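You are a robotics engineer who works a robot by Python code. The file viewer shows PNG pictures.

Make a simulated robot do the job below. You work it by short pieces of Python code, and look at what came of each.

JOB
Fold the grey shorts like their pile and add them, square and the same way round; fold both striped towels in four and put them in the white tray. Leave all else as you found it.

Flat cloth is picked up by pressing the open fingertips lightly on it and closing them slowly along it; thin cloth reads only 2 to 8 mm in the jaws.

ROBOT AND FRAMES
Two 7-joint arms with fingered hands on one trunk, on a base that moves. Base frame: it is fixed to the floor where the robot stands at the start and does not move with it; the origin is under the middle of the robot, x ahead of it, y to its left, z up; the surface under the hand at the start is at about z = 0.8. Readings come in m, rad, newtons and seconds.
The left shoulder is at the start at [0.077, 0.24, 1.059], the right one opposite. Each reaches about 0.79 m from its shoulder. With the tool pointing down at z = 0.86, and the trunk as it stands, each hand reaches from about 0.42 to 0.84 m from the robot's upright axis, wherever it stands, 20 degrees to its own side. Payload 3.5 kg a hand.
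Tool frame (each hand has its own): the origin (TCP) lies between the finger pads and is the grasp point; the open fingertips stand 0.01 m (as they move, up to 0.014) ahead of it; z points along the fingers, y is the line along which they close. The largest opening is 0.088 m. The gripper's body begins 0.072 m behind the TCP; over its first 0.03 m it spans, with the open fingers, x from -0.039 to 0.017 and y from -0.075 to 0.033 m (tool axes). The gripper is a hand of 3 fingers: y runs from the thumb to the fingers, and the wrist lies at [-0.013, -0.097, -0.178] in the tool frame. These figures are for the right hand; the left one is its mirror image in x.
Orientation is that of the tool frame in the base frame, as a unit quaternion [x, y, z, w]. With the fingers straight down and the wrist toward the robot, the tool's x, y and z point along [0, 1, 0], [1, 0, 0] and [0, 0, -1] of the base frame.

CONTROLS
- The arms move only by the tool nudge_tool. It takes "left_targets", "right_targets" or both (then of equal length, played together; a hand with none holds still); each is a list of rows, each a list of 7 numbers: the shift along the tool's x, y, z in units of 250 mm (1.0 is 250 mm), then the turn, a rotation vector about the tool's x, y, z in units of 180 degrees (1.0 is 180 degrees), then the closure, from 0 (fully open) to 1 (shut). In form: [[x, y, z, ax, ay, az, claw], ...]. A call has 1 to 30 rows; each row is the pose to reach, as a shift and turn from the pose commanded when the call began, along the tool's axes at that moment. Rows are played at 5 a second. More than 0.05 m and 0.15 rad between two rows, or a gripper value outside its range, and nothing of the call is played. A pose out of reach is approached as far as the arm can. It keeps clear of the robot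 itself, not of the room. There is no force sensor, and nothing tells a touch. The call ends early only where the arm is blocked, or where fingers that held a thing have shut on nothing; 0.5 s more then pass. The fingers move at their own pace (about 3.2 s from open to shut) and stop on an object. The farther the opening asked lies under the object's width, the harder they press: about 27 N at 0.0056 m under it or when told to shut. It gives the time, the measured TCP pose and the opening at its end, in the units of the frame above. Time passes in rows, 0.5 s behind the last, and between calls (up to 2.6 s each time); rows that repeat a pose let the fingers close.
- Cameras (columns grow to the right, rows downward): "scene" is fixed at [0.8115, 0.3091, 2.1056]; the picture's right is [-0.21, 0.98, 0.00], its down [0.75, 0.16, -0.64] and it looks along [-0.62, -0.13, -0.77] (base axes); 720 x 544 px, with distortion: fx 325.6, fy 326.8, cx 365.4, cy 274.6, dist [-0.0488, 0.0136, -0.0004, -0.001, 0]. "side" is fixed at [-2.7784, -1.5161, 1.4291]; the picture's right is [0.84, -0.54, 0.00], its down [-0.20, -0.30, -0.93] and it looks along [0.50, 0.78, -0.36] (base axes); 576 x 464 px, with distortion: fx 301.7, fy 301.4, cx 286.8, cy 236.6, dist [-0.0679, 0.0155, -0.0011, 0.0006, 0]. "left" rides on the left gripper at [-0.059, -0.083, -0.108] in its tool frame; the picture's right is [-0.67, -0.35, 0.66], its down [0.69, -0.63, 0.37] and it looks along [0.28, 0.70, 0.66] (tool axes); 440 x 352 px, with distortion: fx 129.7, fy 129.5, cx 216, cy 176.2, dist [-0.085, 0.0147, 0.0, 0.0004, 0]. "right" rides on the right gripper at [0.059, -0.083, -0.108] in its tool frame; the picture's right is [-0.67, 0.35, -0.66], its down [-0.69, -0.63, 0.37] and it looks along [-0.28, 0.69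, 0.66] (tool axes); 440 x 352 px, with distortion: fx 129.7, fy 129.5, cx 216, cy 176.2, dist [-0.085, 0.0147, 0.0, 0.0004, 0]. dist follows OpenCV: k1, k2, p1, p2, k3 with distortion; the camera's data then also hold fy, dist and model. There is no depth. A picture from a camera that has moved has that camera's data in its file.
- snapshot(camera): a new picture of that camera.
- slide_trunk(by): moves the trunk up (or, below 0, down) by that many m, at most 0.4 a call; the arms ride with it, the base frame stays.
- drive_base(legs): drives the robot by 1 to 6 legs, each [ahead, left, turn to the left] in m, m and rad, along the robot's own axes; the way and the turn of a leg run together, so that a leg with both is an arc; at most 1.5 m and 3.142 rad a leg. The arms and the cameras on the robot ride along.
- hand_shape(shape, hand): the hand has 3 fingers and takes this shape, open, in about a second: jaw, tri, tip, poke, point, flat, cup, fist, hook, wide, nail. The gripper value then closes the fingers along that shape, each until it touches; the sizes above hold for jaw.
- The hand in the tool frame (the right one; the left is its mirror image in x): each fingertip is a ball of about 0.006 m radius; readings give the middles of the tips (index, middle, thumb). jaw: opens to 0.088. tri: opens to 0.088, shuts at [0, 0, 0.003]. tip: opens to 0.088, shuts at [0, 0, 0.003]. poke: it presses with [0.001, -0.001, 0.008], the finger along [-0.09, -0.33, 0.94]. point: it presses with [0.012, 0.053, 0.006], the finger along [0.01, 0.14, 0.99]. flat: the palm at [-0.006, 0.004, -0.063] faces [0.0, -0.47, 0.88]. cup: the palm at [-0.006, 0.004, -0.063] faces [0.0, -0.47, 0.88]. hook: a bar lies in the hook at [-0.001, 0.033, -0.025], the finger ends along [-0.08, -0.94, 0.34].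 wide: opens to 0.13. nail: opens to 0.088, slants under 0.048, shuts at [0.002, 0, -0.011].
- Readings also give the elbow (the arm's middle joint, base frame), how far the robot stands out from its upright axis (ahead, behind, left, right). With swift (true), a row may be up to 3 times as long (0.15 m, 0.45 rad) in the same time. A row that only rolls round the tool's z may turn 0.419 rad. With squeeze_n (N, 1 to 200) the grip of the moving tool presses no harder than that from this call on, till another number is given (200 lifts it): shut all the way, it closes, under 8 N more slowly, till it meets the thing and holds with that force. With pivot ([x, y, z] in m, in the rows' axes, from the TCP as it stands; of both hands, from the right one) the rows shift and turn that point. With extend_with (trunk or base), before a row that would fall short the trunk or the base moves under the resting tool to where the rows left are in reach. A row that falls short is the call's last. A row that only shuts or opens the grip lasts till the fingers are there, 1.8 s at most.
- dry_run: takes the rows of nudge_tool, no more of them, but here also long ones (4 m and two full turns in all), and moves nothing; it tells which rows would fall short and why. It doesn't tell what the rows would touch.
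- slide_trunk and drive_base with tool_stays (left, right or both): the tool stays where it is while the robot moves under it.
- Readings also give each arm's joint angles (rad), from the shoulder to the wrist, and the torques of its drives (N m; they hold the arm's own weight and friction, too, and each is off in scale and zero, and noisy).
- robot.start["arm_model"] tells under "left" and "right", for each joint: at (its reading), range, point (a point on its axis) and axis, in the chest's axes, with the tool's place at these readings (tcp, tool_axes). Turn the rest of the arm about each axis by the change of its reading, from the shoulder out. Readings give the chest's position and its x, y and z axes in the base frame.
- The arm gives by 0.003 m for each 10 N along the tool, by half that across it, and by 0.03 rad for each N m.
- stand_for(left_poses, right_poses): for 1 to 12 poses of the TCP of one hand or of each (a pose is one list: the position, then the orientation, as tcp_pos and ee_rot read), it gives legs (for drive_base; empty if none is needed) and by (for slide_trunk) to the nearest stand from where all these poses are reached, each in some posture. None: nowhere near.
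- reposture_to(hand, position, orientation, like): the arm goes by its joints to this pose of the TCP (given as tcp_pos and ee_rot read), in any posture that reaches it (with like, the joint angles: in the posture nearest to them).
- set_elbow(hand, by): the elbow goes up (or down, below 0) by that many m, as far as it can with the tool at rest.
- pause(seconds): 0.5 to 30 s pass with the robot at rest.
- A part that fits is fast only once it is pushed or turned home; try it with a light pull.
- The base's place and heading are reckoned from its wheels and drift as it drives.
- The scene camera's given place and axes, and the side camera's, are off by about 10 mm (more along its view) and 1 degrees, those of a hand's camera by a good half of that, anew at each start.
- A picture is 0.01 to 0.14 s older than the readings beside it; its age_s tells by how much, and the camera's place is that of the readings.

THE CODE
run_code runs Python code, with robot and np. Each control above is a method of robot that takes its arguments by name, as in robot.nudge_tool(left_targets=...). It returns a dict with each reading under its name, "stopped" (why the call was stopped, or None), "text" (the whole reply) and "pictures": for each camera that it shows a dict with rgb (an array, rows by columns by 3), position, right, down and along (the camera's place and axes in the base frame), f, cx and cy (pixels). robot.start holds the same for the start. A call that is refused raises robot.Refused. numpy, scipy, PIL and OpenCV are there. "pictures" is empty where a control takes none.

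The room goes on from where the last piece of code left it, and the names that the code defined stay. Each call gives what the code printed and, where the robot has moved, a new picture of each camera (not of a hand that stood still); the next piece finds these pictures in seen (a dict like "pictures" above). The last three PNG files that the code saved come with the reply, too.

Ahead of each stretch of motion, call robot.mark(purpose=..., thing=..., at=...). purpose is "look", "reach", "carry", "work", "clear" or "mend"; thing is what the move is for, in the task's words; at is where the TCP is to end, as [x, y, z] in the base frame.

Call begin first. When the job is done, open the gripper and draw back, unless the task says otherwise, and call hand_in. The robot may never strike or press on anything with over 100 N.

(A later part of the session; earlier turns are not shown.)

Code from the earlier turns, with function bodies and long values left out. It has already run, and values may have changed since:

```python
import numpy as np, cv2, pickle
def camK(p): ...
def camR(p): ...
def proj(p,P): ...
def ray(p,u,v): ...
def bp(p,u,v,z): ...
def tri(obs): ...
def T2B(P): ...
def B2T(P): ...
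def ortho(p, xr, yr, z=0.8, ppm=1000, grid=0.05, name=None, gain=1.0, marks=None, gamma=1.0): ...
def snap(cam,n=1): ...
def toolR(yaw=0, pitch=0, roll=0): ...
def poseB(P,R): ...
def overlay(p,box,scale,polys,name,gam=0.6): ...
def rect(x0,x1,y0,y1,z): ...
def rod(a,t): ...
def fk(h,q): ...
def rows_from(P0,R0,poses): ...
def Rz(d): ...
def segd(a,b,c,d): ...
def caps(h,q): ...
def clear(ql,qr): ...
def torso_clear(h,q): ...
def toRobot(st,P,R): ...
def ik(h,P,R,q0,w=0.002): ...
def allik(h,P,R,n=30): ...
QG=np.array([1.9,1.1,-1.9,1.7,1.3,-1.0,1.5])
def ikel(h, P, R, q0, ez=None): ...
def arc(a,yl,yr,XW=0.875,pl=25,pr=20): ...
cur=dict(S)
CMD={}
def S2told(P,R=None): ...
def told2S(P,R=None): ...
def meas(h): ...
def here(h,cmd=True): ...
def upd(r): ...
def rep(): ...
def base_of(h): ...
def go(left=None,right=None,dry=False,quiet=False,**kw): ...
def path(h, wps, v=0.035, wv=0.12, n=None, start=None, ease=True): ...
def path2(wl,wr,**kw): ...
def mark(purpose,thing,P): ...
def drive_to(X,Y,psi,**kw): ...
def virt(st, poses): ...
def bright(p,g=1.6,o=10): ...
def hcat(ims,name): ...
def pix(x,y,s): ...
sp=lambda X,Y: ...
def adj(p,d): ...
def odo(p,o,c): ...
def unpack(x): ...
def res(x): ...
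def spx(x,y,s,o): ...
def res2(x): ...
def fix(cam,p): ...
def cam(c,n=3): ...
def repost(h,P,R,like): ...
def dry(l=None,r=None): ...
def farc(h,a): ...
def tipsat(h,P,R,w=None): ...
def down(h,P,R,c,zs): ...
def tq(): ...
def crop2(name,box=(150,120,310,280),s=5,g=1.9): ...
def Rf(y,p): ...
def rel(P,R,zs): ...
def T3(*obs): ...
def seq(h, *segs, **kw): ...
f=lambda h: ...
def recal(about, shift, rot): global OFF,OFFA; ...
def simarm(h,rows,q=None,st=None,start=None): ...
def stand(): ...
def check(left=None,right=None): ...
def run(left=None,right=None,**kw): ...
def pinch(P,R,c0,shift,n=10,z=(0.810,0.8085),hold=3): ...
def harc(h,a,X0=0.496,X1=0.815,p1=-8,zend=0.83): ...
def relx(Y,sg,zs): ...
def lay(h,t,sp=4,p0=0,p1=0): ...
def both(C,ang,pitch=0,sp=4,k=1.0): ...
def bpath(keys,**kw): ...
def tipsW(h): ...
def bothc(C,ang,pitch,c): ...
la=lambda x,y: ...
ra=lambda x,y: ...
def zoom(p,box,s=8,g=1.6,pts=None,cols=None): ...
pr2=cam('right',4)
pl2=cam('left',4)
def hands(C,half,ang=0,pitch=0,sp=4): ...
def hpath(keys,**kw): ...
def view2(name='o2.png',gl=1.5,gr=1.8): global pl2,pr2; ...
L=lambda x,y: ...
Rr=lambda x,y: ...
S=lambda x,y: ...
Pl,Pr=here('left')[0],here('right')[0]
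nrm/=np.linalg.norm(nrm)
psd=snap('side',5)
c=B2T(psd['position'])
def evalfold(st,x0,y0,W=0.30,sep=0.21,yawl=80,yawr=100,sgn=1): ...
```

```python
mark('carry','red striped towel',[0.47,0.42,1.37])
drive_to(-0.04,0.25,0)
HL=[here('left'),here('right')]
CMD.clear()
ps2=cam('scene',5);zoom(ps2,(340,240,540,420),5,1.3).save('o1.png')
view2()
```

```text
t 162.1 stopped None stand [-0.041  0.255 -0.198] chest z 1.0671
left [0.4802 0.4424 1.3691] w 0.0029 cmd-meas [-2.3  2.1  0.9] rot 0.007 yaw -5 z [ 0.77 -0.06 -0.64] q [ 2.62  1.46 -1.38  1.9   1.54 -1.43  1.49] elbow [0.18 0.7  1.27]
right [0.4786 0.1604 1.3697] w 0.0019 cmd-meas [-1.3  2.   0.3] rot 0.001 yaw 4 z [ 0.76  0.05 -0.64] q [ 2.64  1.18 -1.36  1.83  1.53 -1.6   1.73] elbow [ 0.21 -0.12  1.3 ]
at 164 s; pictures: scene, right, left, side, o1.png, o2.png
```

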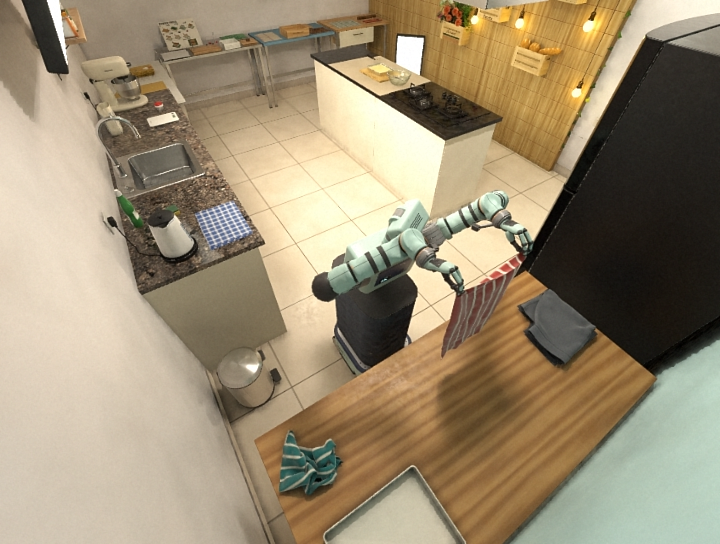

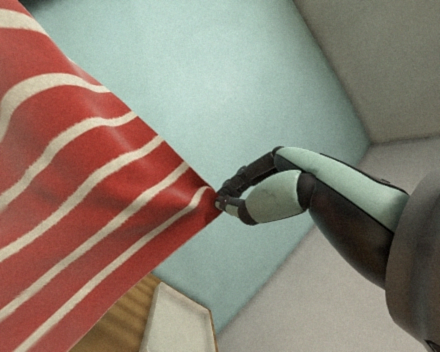

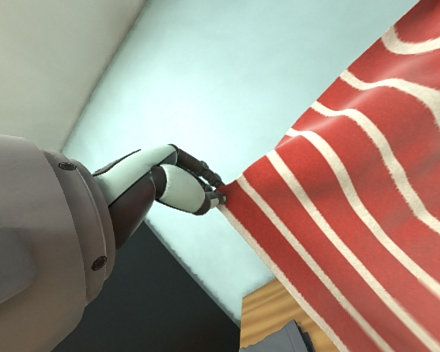

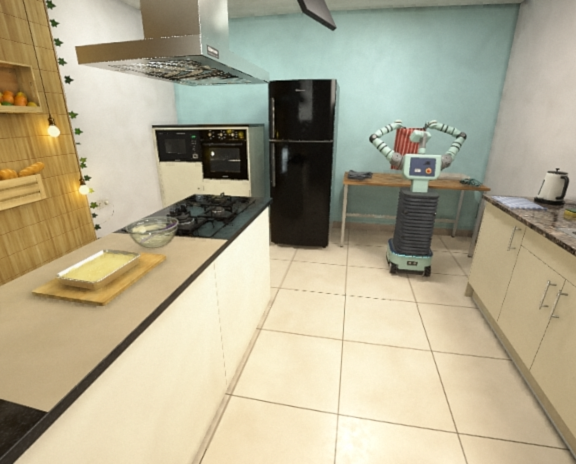

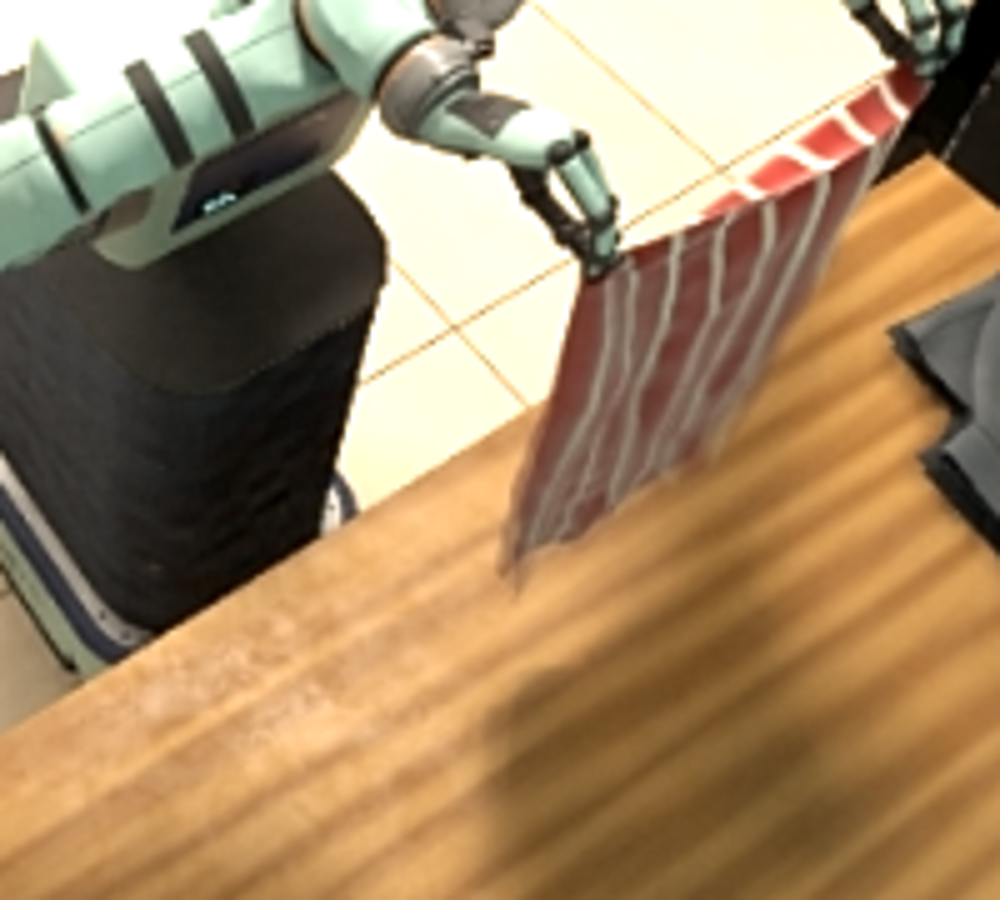

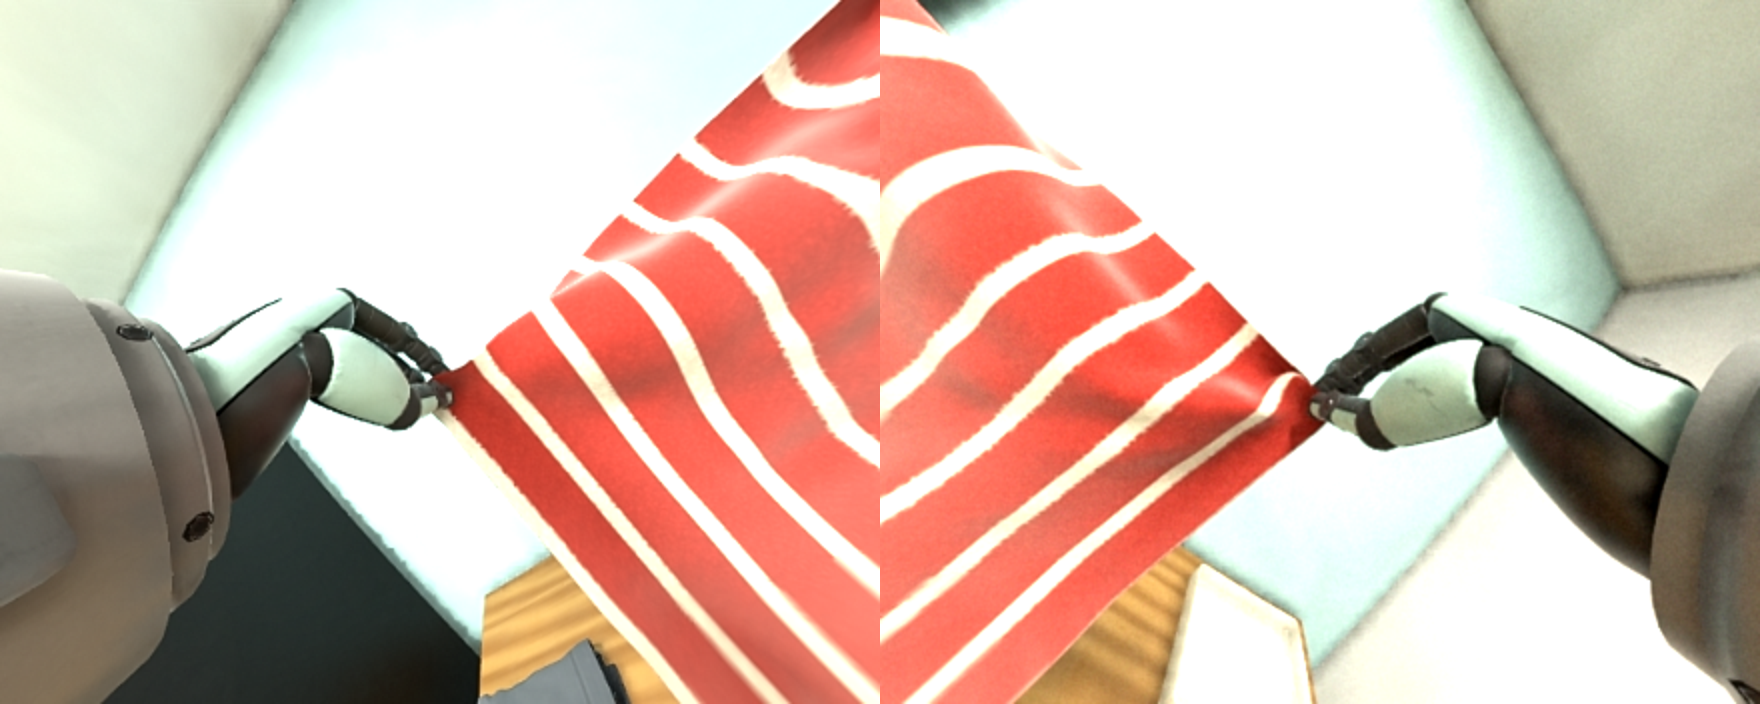

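```python
ps2=cam('scene',4);psd=snap('side',4)
hcat([zoom(ps2,(420,290,520,370),9,1.3),zoom(psd,(365,110,455,195),9,1.2)],'o1.png')
keys=[([0.42,0.29,1.315],0.141,0,42),([0.44,0.285,1.275],0.141,0,40),([0.55,0.28,1.205],0.142,0,40),([0.66,0.28,1.12],0.142,0,42),([0.76,0.28,1.03],0.142,0,45)]
m=hpath(keys,v=0.04);check(**m)
```

```text
every row is in reach | left n16 elbow z>=1.12 Y 0.62..0.71 j4<=2.18 err 0.000 | right n16 elbow z>=1.12 Y -0.16..-0.07 j4<=2.12 err 0.000
at 165 s; pictures: scene, side, o1.png
```

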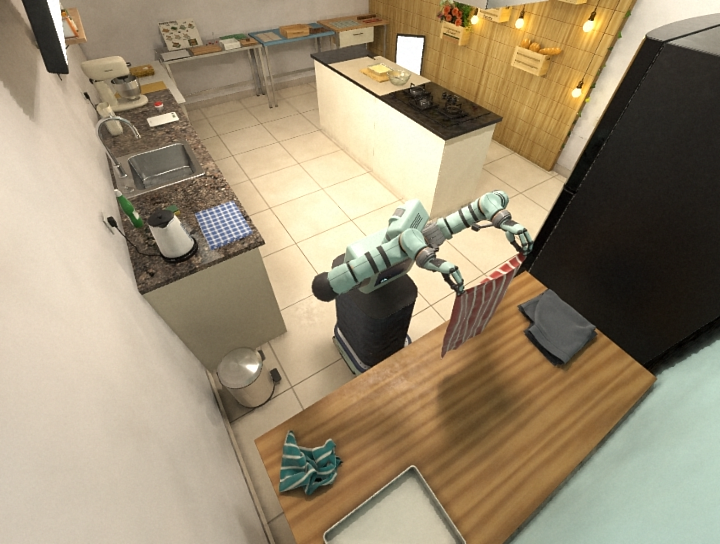

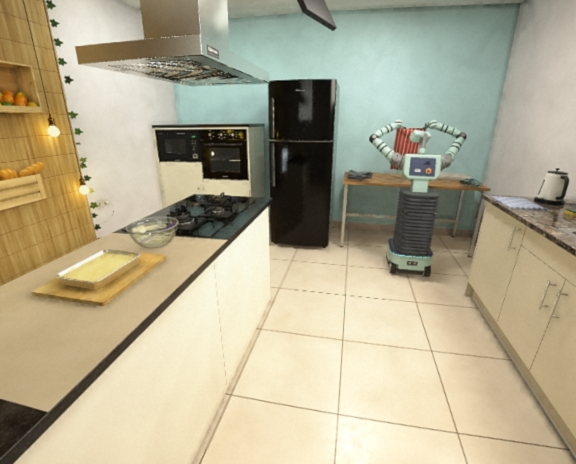

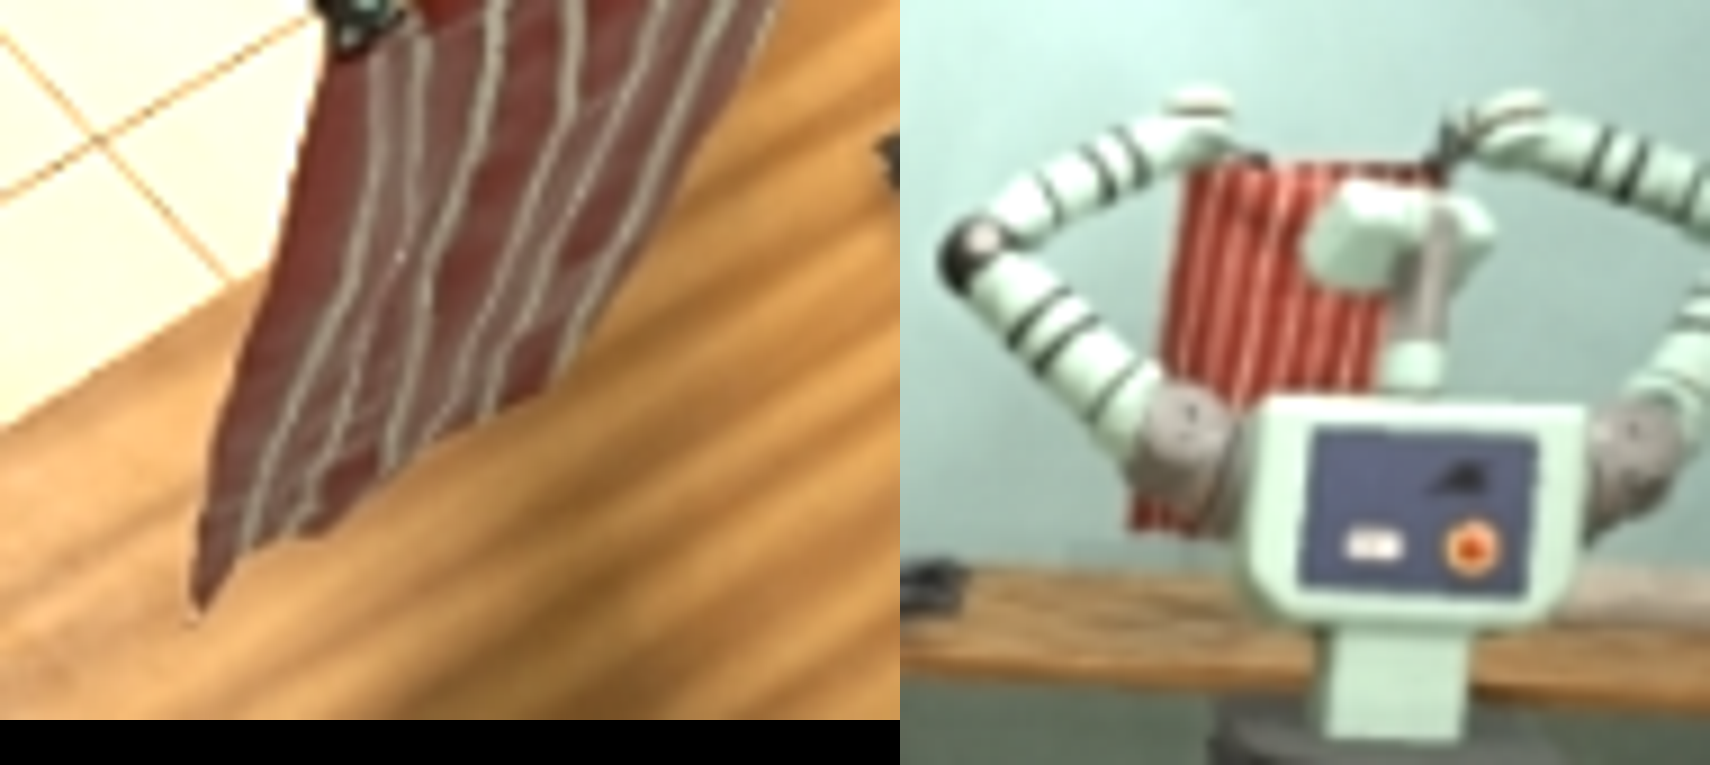

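```python
keys=[([0.395,0.29,1.29],0.141,0,36),([0.42,0.285,1.255],0.141,0,34),([0.52,0.28,1.205],0.142,0,36),([0.64,0.28,1.12],0.142,0,40),([0.76,0.28,1.015],0.142,0,45)]
m=hpath(keys,v=0.036)
mark('work','red striped towel (lay flat)',hands(*keys[-1])[0][0])
run(**m)
ps2=cam('scene',5);ortho(bright(ps2,1.3),(0.3,0.9),(0.0,0.6),z=0.803,ppm=1400,name='o1.png')
view2()
```

```text
every row is in reach | left n19 elbow z>=1.12 Y 0.62..0.71 j4<=2.20 err 0.000 | right n19 elbow z>=1.12 Y -0.16..-0.07 j4<=2.15 err 0.000
t 169.9 stopped None stand [-0.039  0.254 -0.202] chest z 1.0674
left [0.7602 0.422  1.0153] w 0.0 cmd-meas [-0.2  0.  -0.3] rot 0.004 yaw -4 z [ 0.7  -0.05 -0.71] q [ 1.74  0.94 -1.43  1.33  0.43 -0.79  1.78] elbow [0.33 0.62 1.1 ]
right [0.7605 0.138  1.0147] w 0.0008 cmd-meas [-0.5 -0.   0.3] rot 0.004 yaw 4 z [ 0.7   0.05 -0.71] q [ 1.78  0.81 -1.44  1.27  0.46 -0.88  1.81] elbow [ 0.35 -0.08  1.1 ]
at 172 s; pictures: scene, right, left, side, o1.png, o2.png
```

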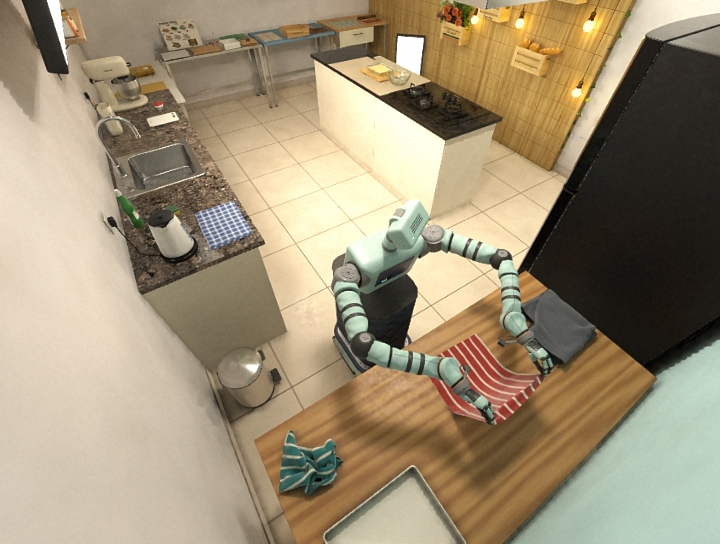

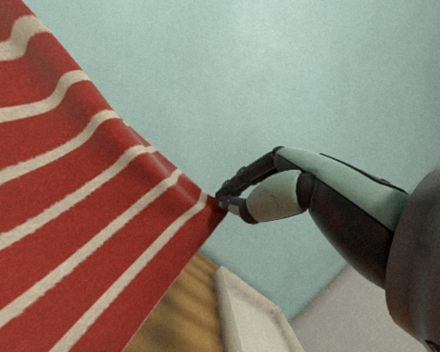

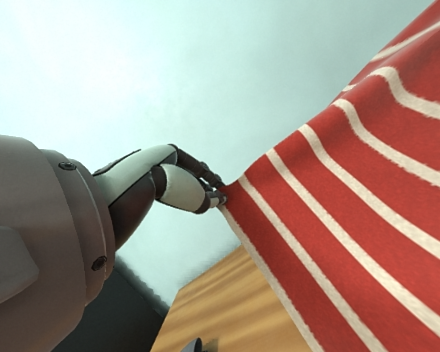

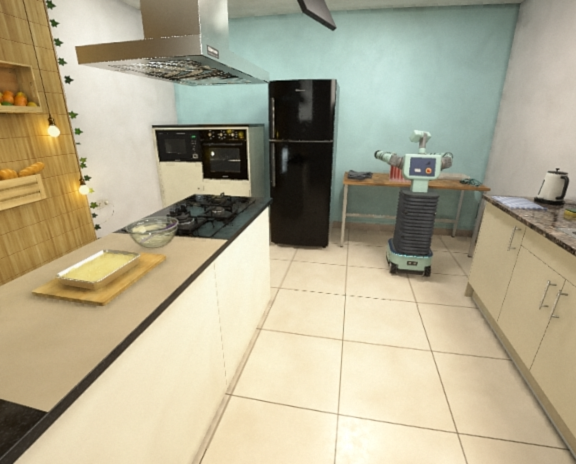

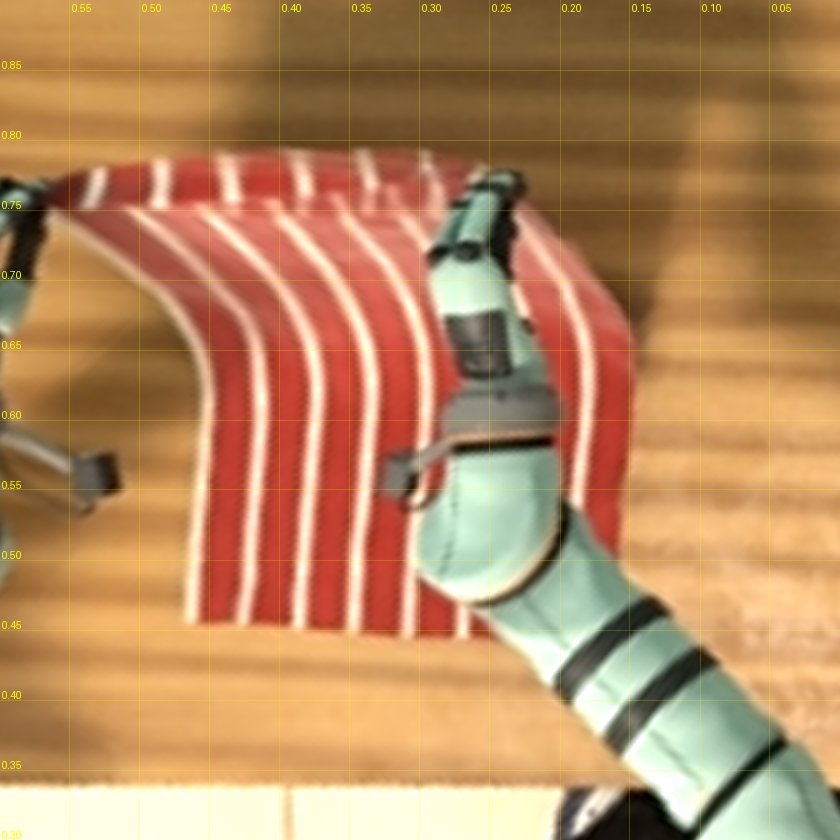

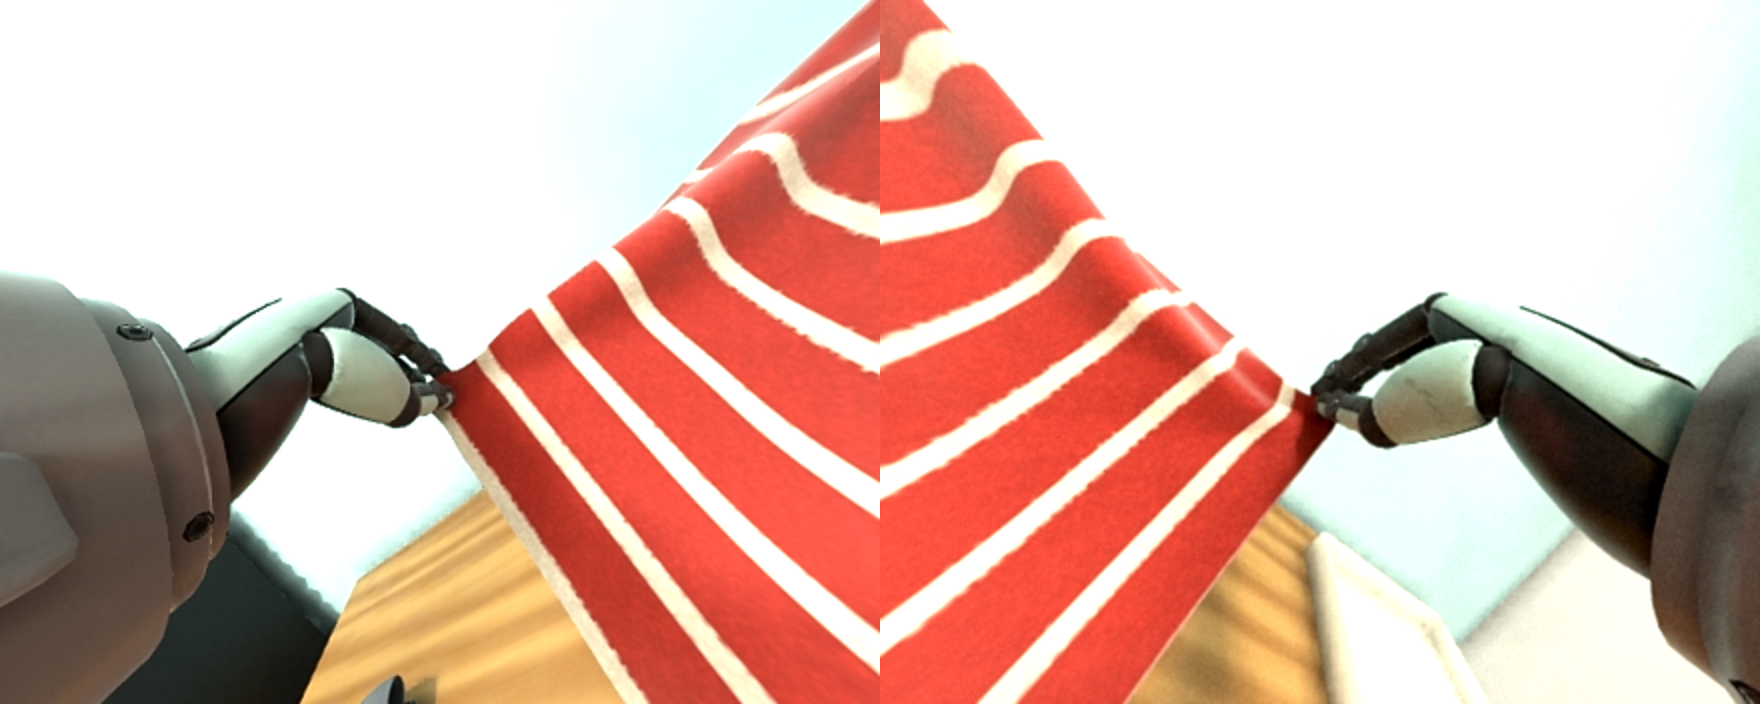

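```python
def hpose(Xl,Xr,z,Yc,half,pitch,ang=0):
    return (np.array([Xl,Yc+half,z]),toolR(ang-4,pitch),1),(np.array([Xr,Yc-half,z]),toolR(ang+4,pitch),1)
W=[hpose(0.70,0.69,1.012,0.292,0.141,36,-1),hpose(0.625,0.61,0.998,0.30,0.141,27,-2),hpose(0.555,0.535,0.955,0.308,0.141,18,-3),hpose(0.512,0.488,0.885,0.311,0.141,10,-3),hpose(0.503,0.477,0.856,0.311,0.141,8,-3)]
m=path2([w[0] for w in W],[w[1] for w in W],v=0.03)
mark('work','red striped towel (first fold)',W[-1][0][0])
run(**m)
view2()
a=ortho(bright(pl2,1.3),(0.38,0.58),(0.33,0.53),z=0.803,ppm=3500,grid=0.01);b=ortho(bright(pr2,1.7),(0.38,0.58),(0.10,0.30),z=0.803,ppm=3500,grid=0.01)
hcat([a,b],'o1.png')
ps2=cam('scene',3);ortho(bright(ps2,1.3),(0.3,0.9),(0.0,0.6),z=0.803,ppm=1400,name='o3.png')
```

```text
every row is in reach | left n14 elbow z>=1.11 Y 0.63..0.72 j4<=2.21 err 0.000 | right n14 elbow z>=1.10 Y -0.12..-0.09 j4<=2.19 err 0.000
t 174.9 stopped None stand [-0.041  0.255 -0.202] chest z 1.0681
left [0.5023 0.4521 0.8565] w 0.0 cmd-meas [ 0.7 -0.1 -0.5] rot 0.004 yaw -7 z [ 0.14 -0.02 -0.99] q [ 1.73  1.35 -1.67  2.2   0.99 -1.13  1.83] elbow [0.26 0.72 1.13]
right [0.4772 0.1715 0.8561] w 0.0002 cmd-meas [-0.2 -1.5 -0.1] rot 0.006 yaw 1 z [ 0.14  0.01 -0.99] q [ 1.75  0.95 -1.57  2.18  1.2  -1.64  2.28] elbow [ 0.33 -0.12  1.1 ]
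at 177 s; pictures: scene, right, left, side, o2.png, o1.png, o3.png
```

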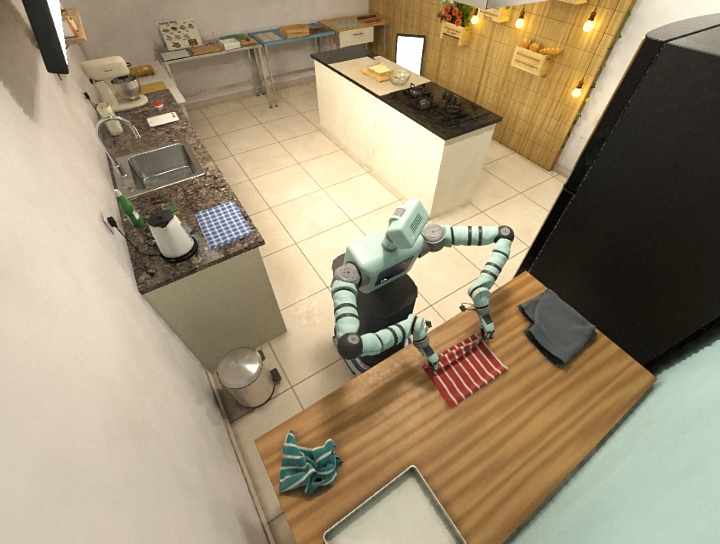

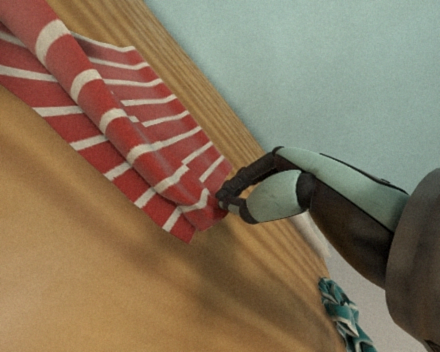

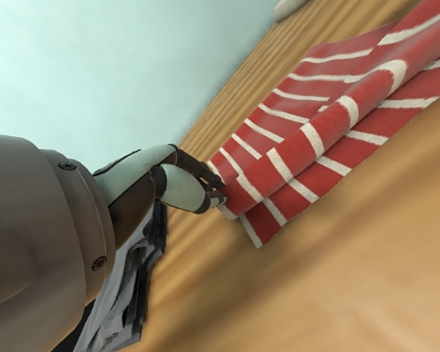

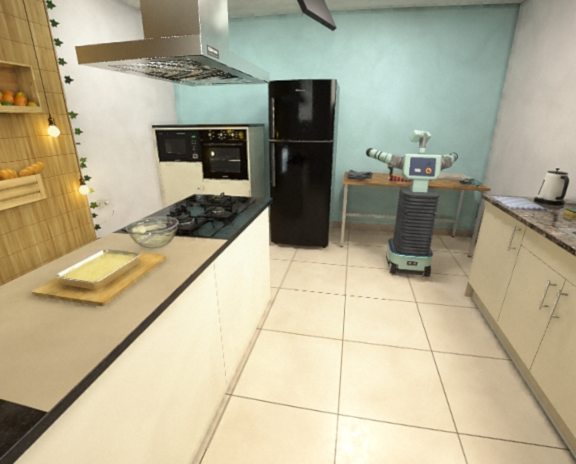

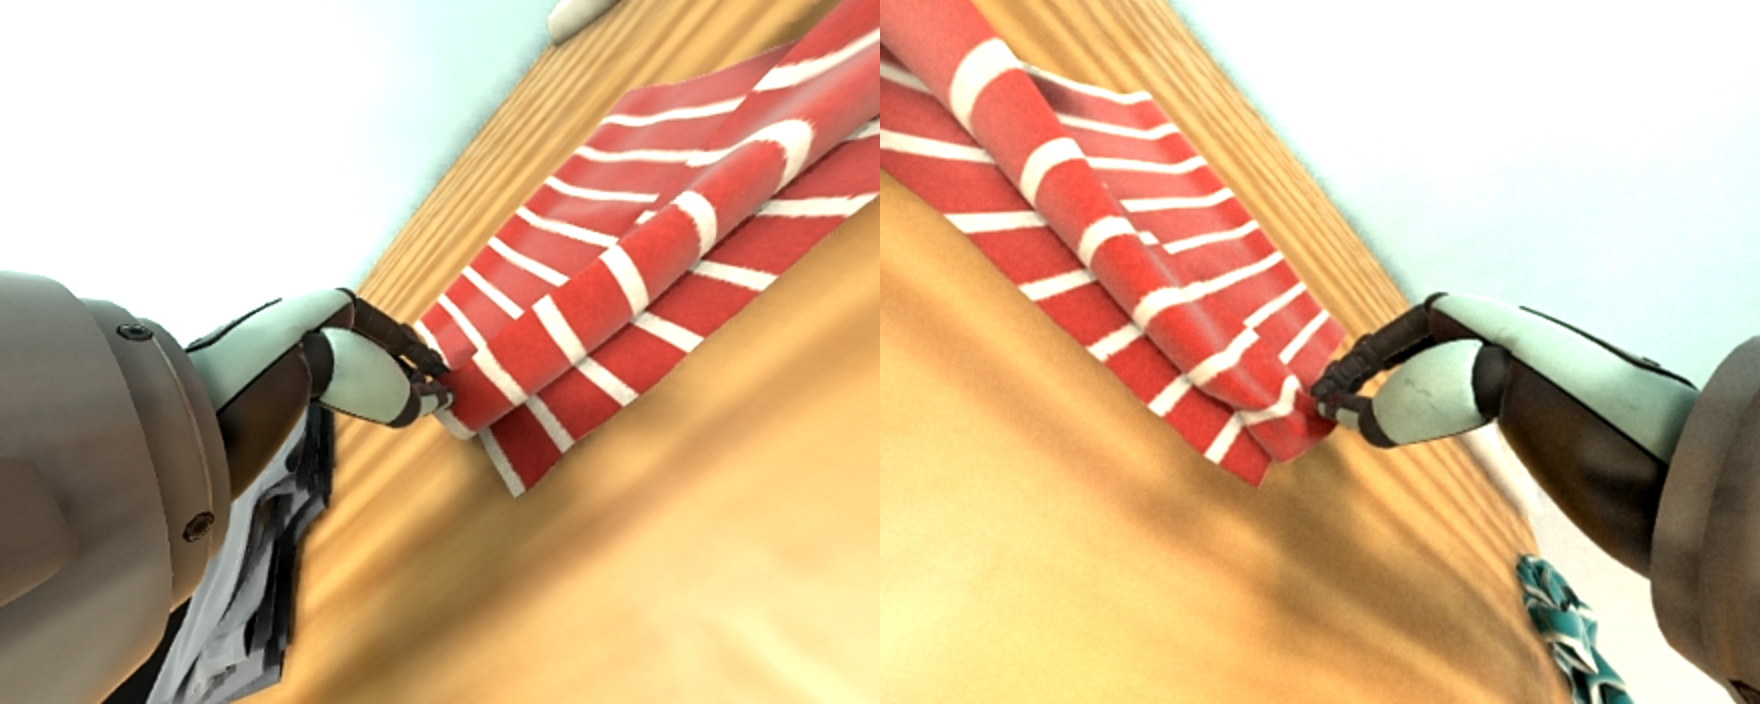

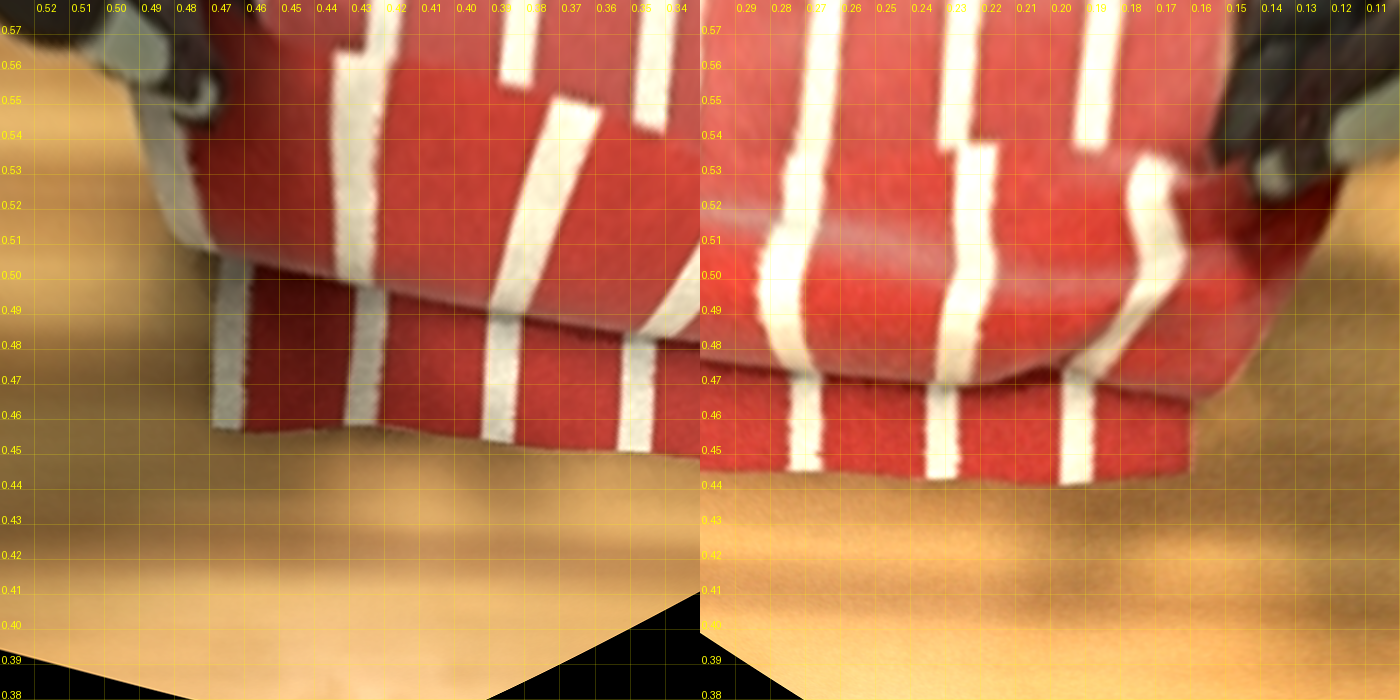

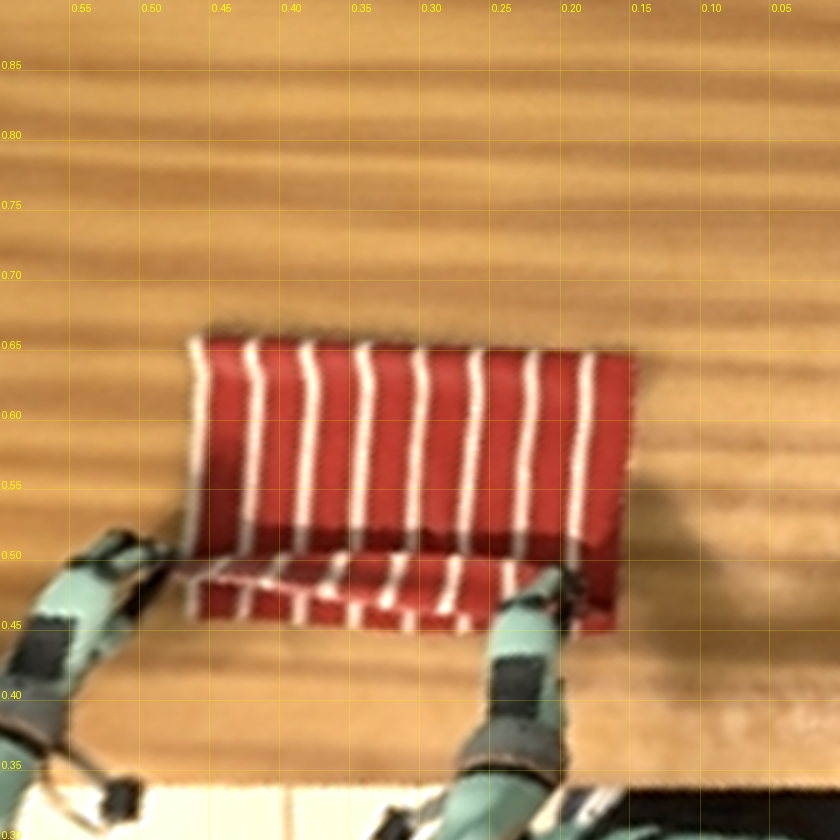

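```python
up=[hpose(0.575,0.548,0.925,0.308,0.141,18,-3),hpose(0.68,0.655,0.995,0.302,0.141,32,-3),hpose(0.74,0.715,0.995,0.298,0.141,38,-3)]
dn=[hpose(0.69,0.663,0.992,0.302,0.141,32,-3),hpose(0.60,0.572,0.905,0.309,0.141,20,-3),hpose(0.533,0.505,0.838,0.314,0.141,9,-3)]
m1=path2([w[0] for w in up],[w[1] for w in up],v=0.036)
ml=m1['left']+path('left',[w[0] for w in dn],start=m1['left'][-1],n=14);mr=m1['right']+path('right',[w[1] for w in dn],start=m1['right'][-1],n=14)
mark('mend','red striped towel (first fold)',dn[-1][0][0])
run(ml,mr)
view2()
ps2=cam('scene',3);ortho(bright(ps2,1.3),(0.35,0.8),(0.05,0.55),z=0.806,ppm=1800,grid=0.02,name='o3.png')
```

```text
every row is in reach | left n24 elbow z>=1.11 Y 0.64..0.71 j4<=2.18 err 0.000 | right n24 elbow z>=1.09 Y -0.12..-0.08 j4<=2.17 err 0.000
t 183.3 stopped None stand [-0.04   0.255 -0.206] chest z 1.0674
left [0.5321 0.4554 0.8383] w 0.0 cmd-meas [ 0.9 -0.4 -0.3] rot 0.006 yaw -7 z [ 0.15 -0.02 -0.99] q [ 1.67  1.3  -1.64  2.07  0.93 -1.06  1.78] elbow [0.27 0.71 1.11]
right [0.5059 0.1746 0.8385] w 0.0 cmd-meas [-0.9 -1.6 -0.5] rot 0.004 yaw 1 z [ 0.15  0.01 -0.99] q [ 1.68  0.91 -1.54  2.06  1.12 -1.58  2.2 ] elbow [ 0.34 -0.11  1.08]
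at 185 s; pictures: scene, right, left, side, o2.png, o3.png
```

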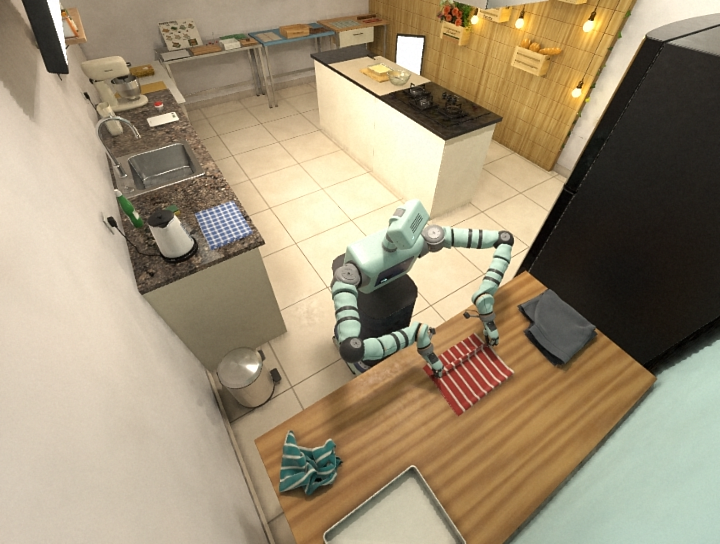

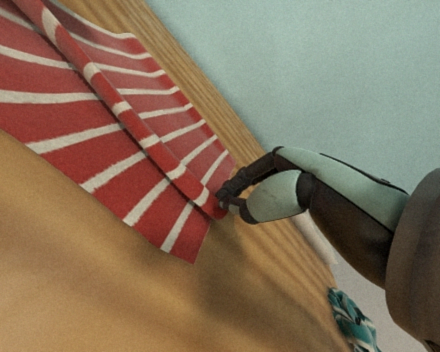

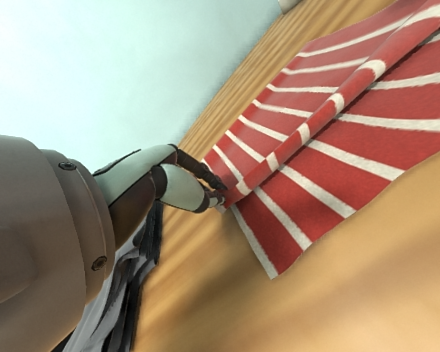

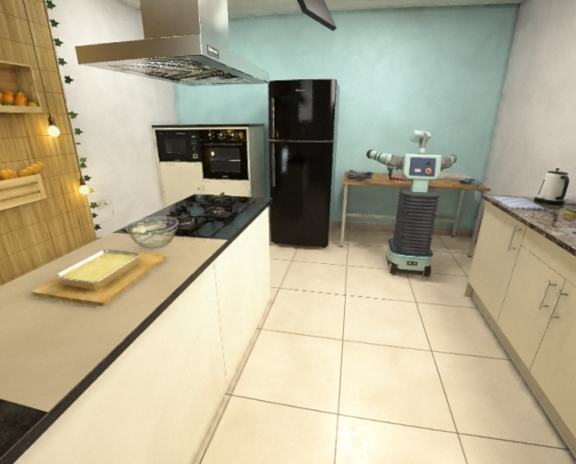

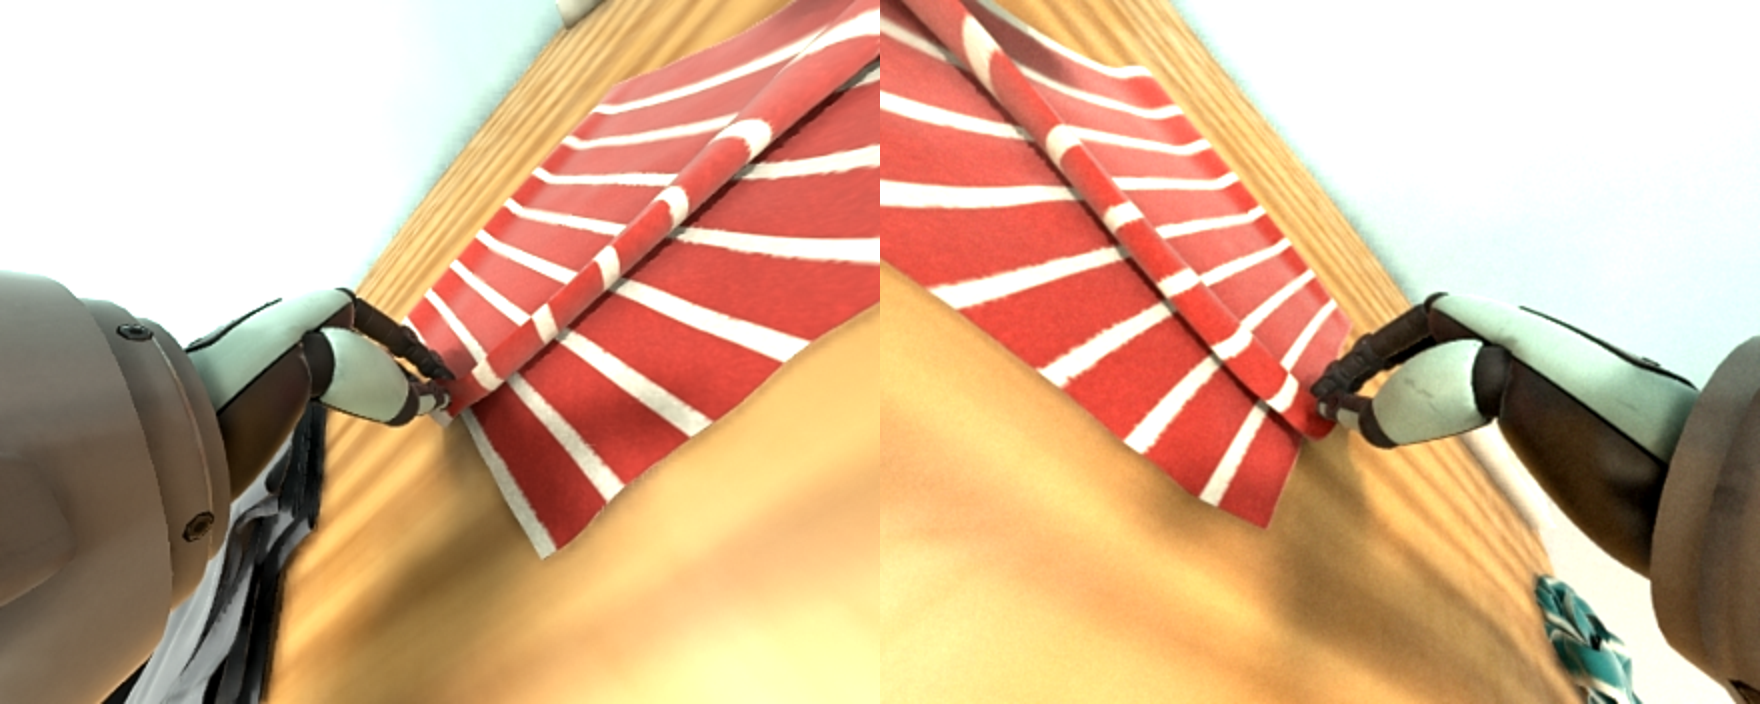

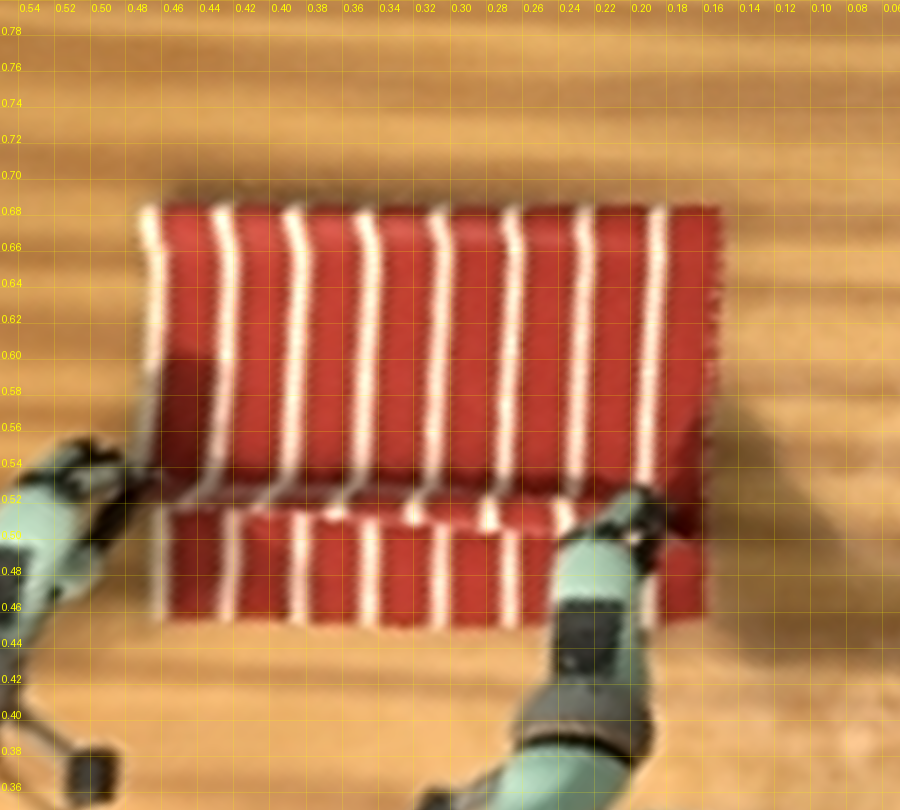

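```python
hcat([zoom(pl2,(195,140,305,230),8,1.3),zoom(pr2,(130,140,240,230),8,1.7)],'o1.png')
a=ortho(bright(pl2,1.3),(0.42,0.60),(0.31,0.51),z=0.803,ppm=3500,grid=0.01);b=ortho(bright(pr2,1.7),(0.42,0.60),(0.12,0.32),z=0.803,ppm=3500,grid=0.01)
hcat([a,b],'o2.png')
print(cur['left_fingertips'],cur['right_fingertips'])
```

```text
[[-0.0063, 0.0076, 0.0045], [0.0121, 0.0047, 0.0034], [0.0017, -0.0014, 0.0008]] [[0.0054, 0.0064, 0.0041], [-0.0063, 0.0095, 0.0052], [-0.001, -0.001, 0.0002]]
at 185 s; pictures: o1.png, o2.png
```

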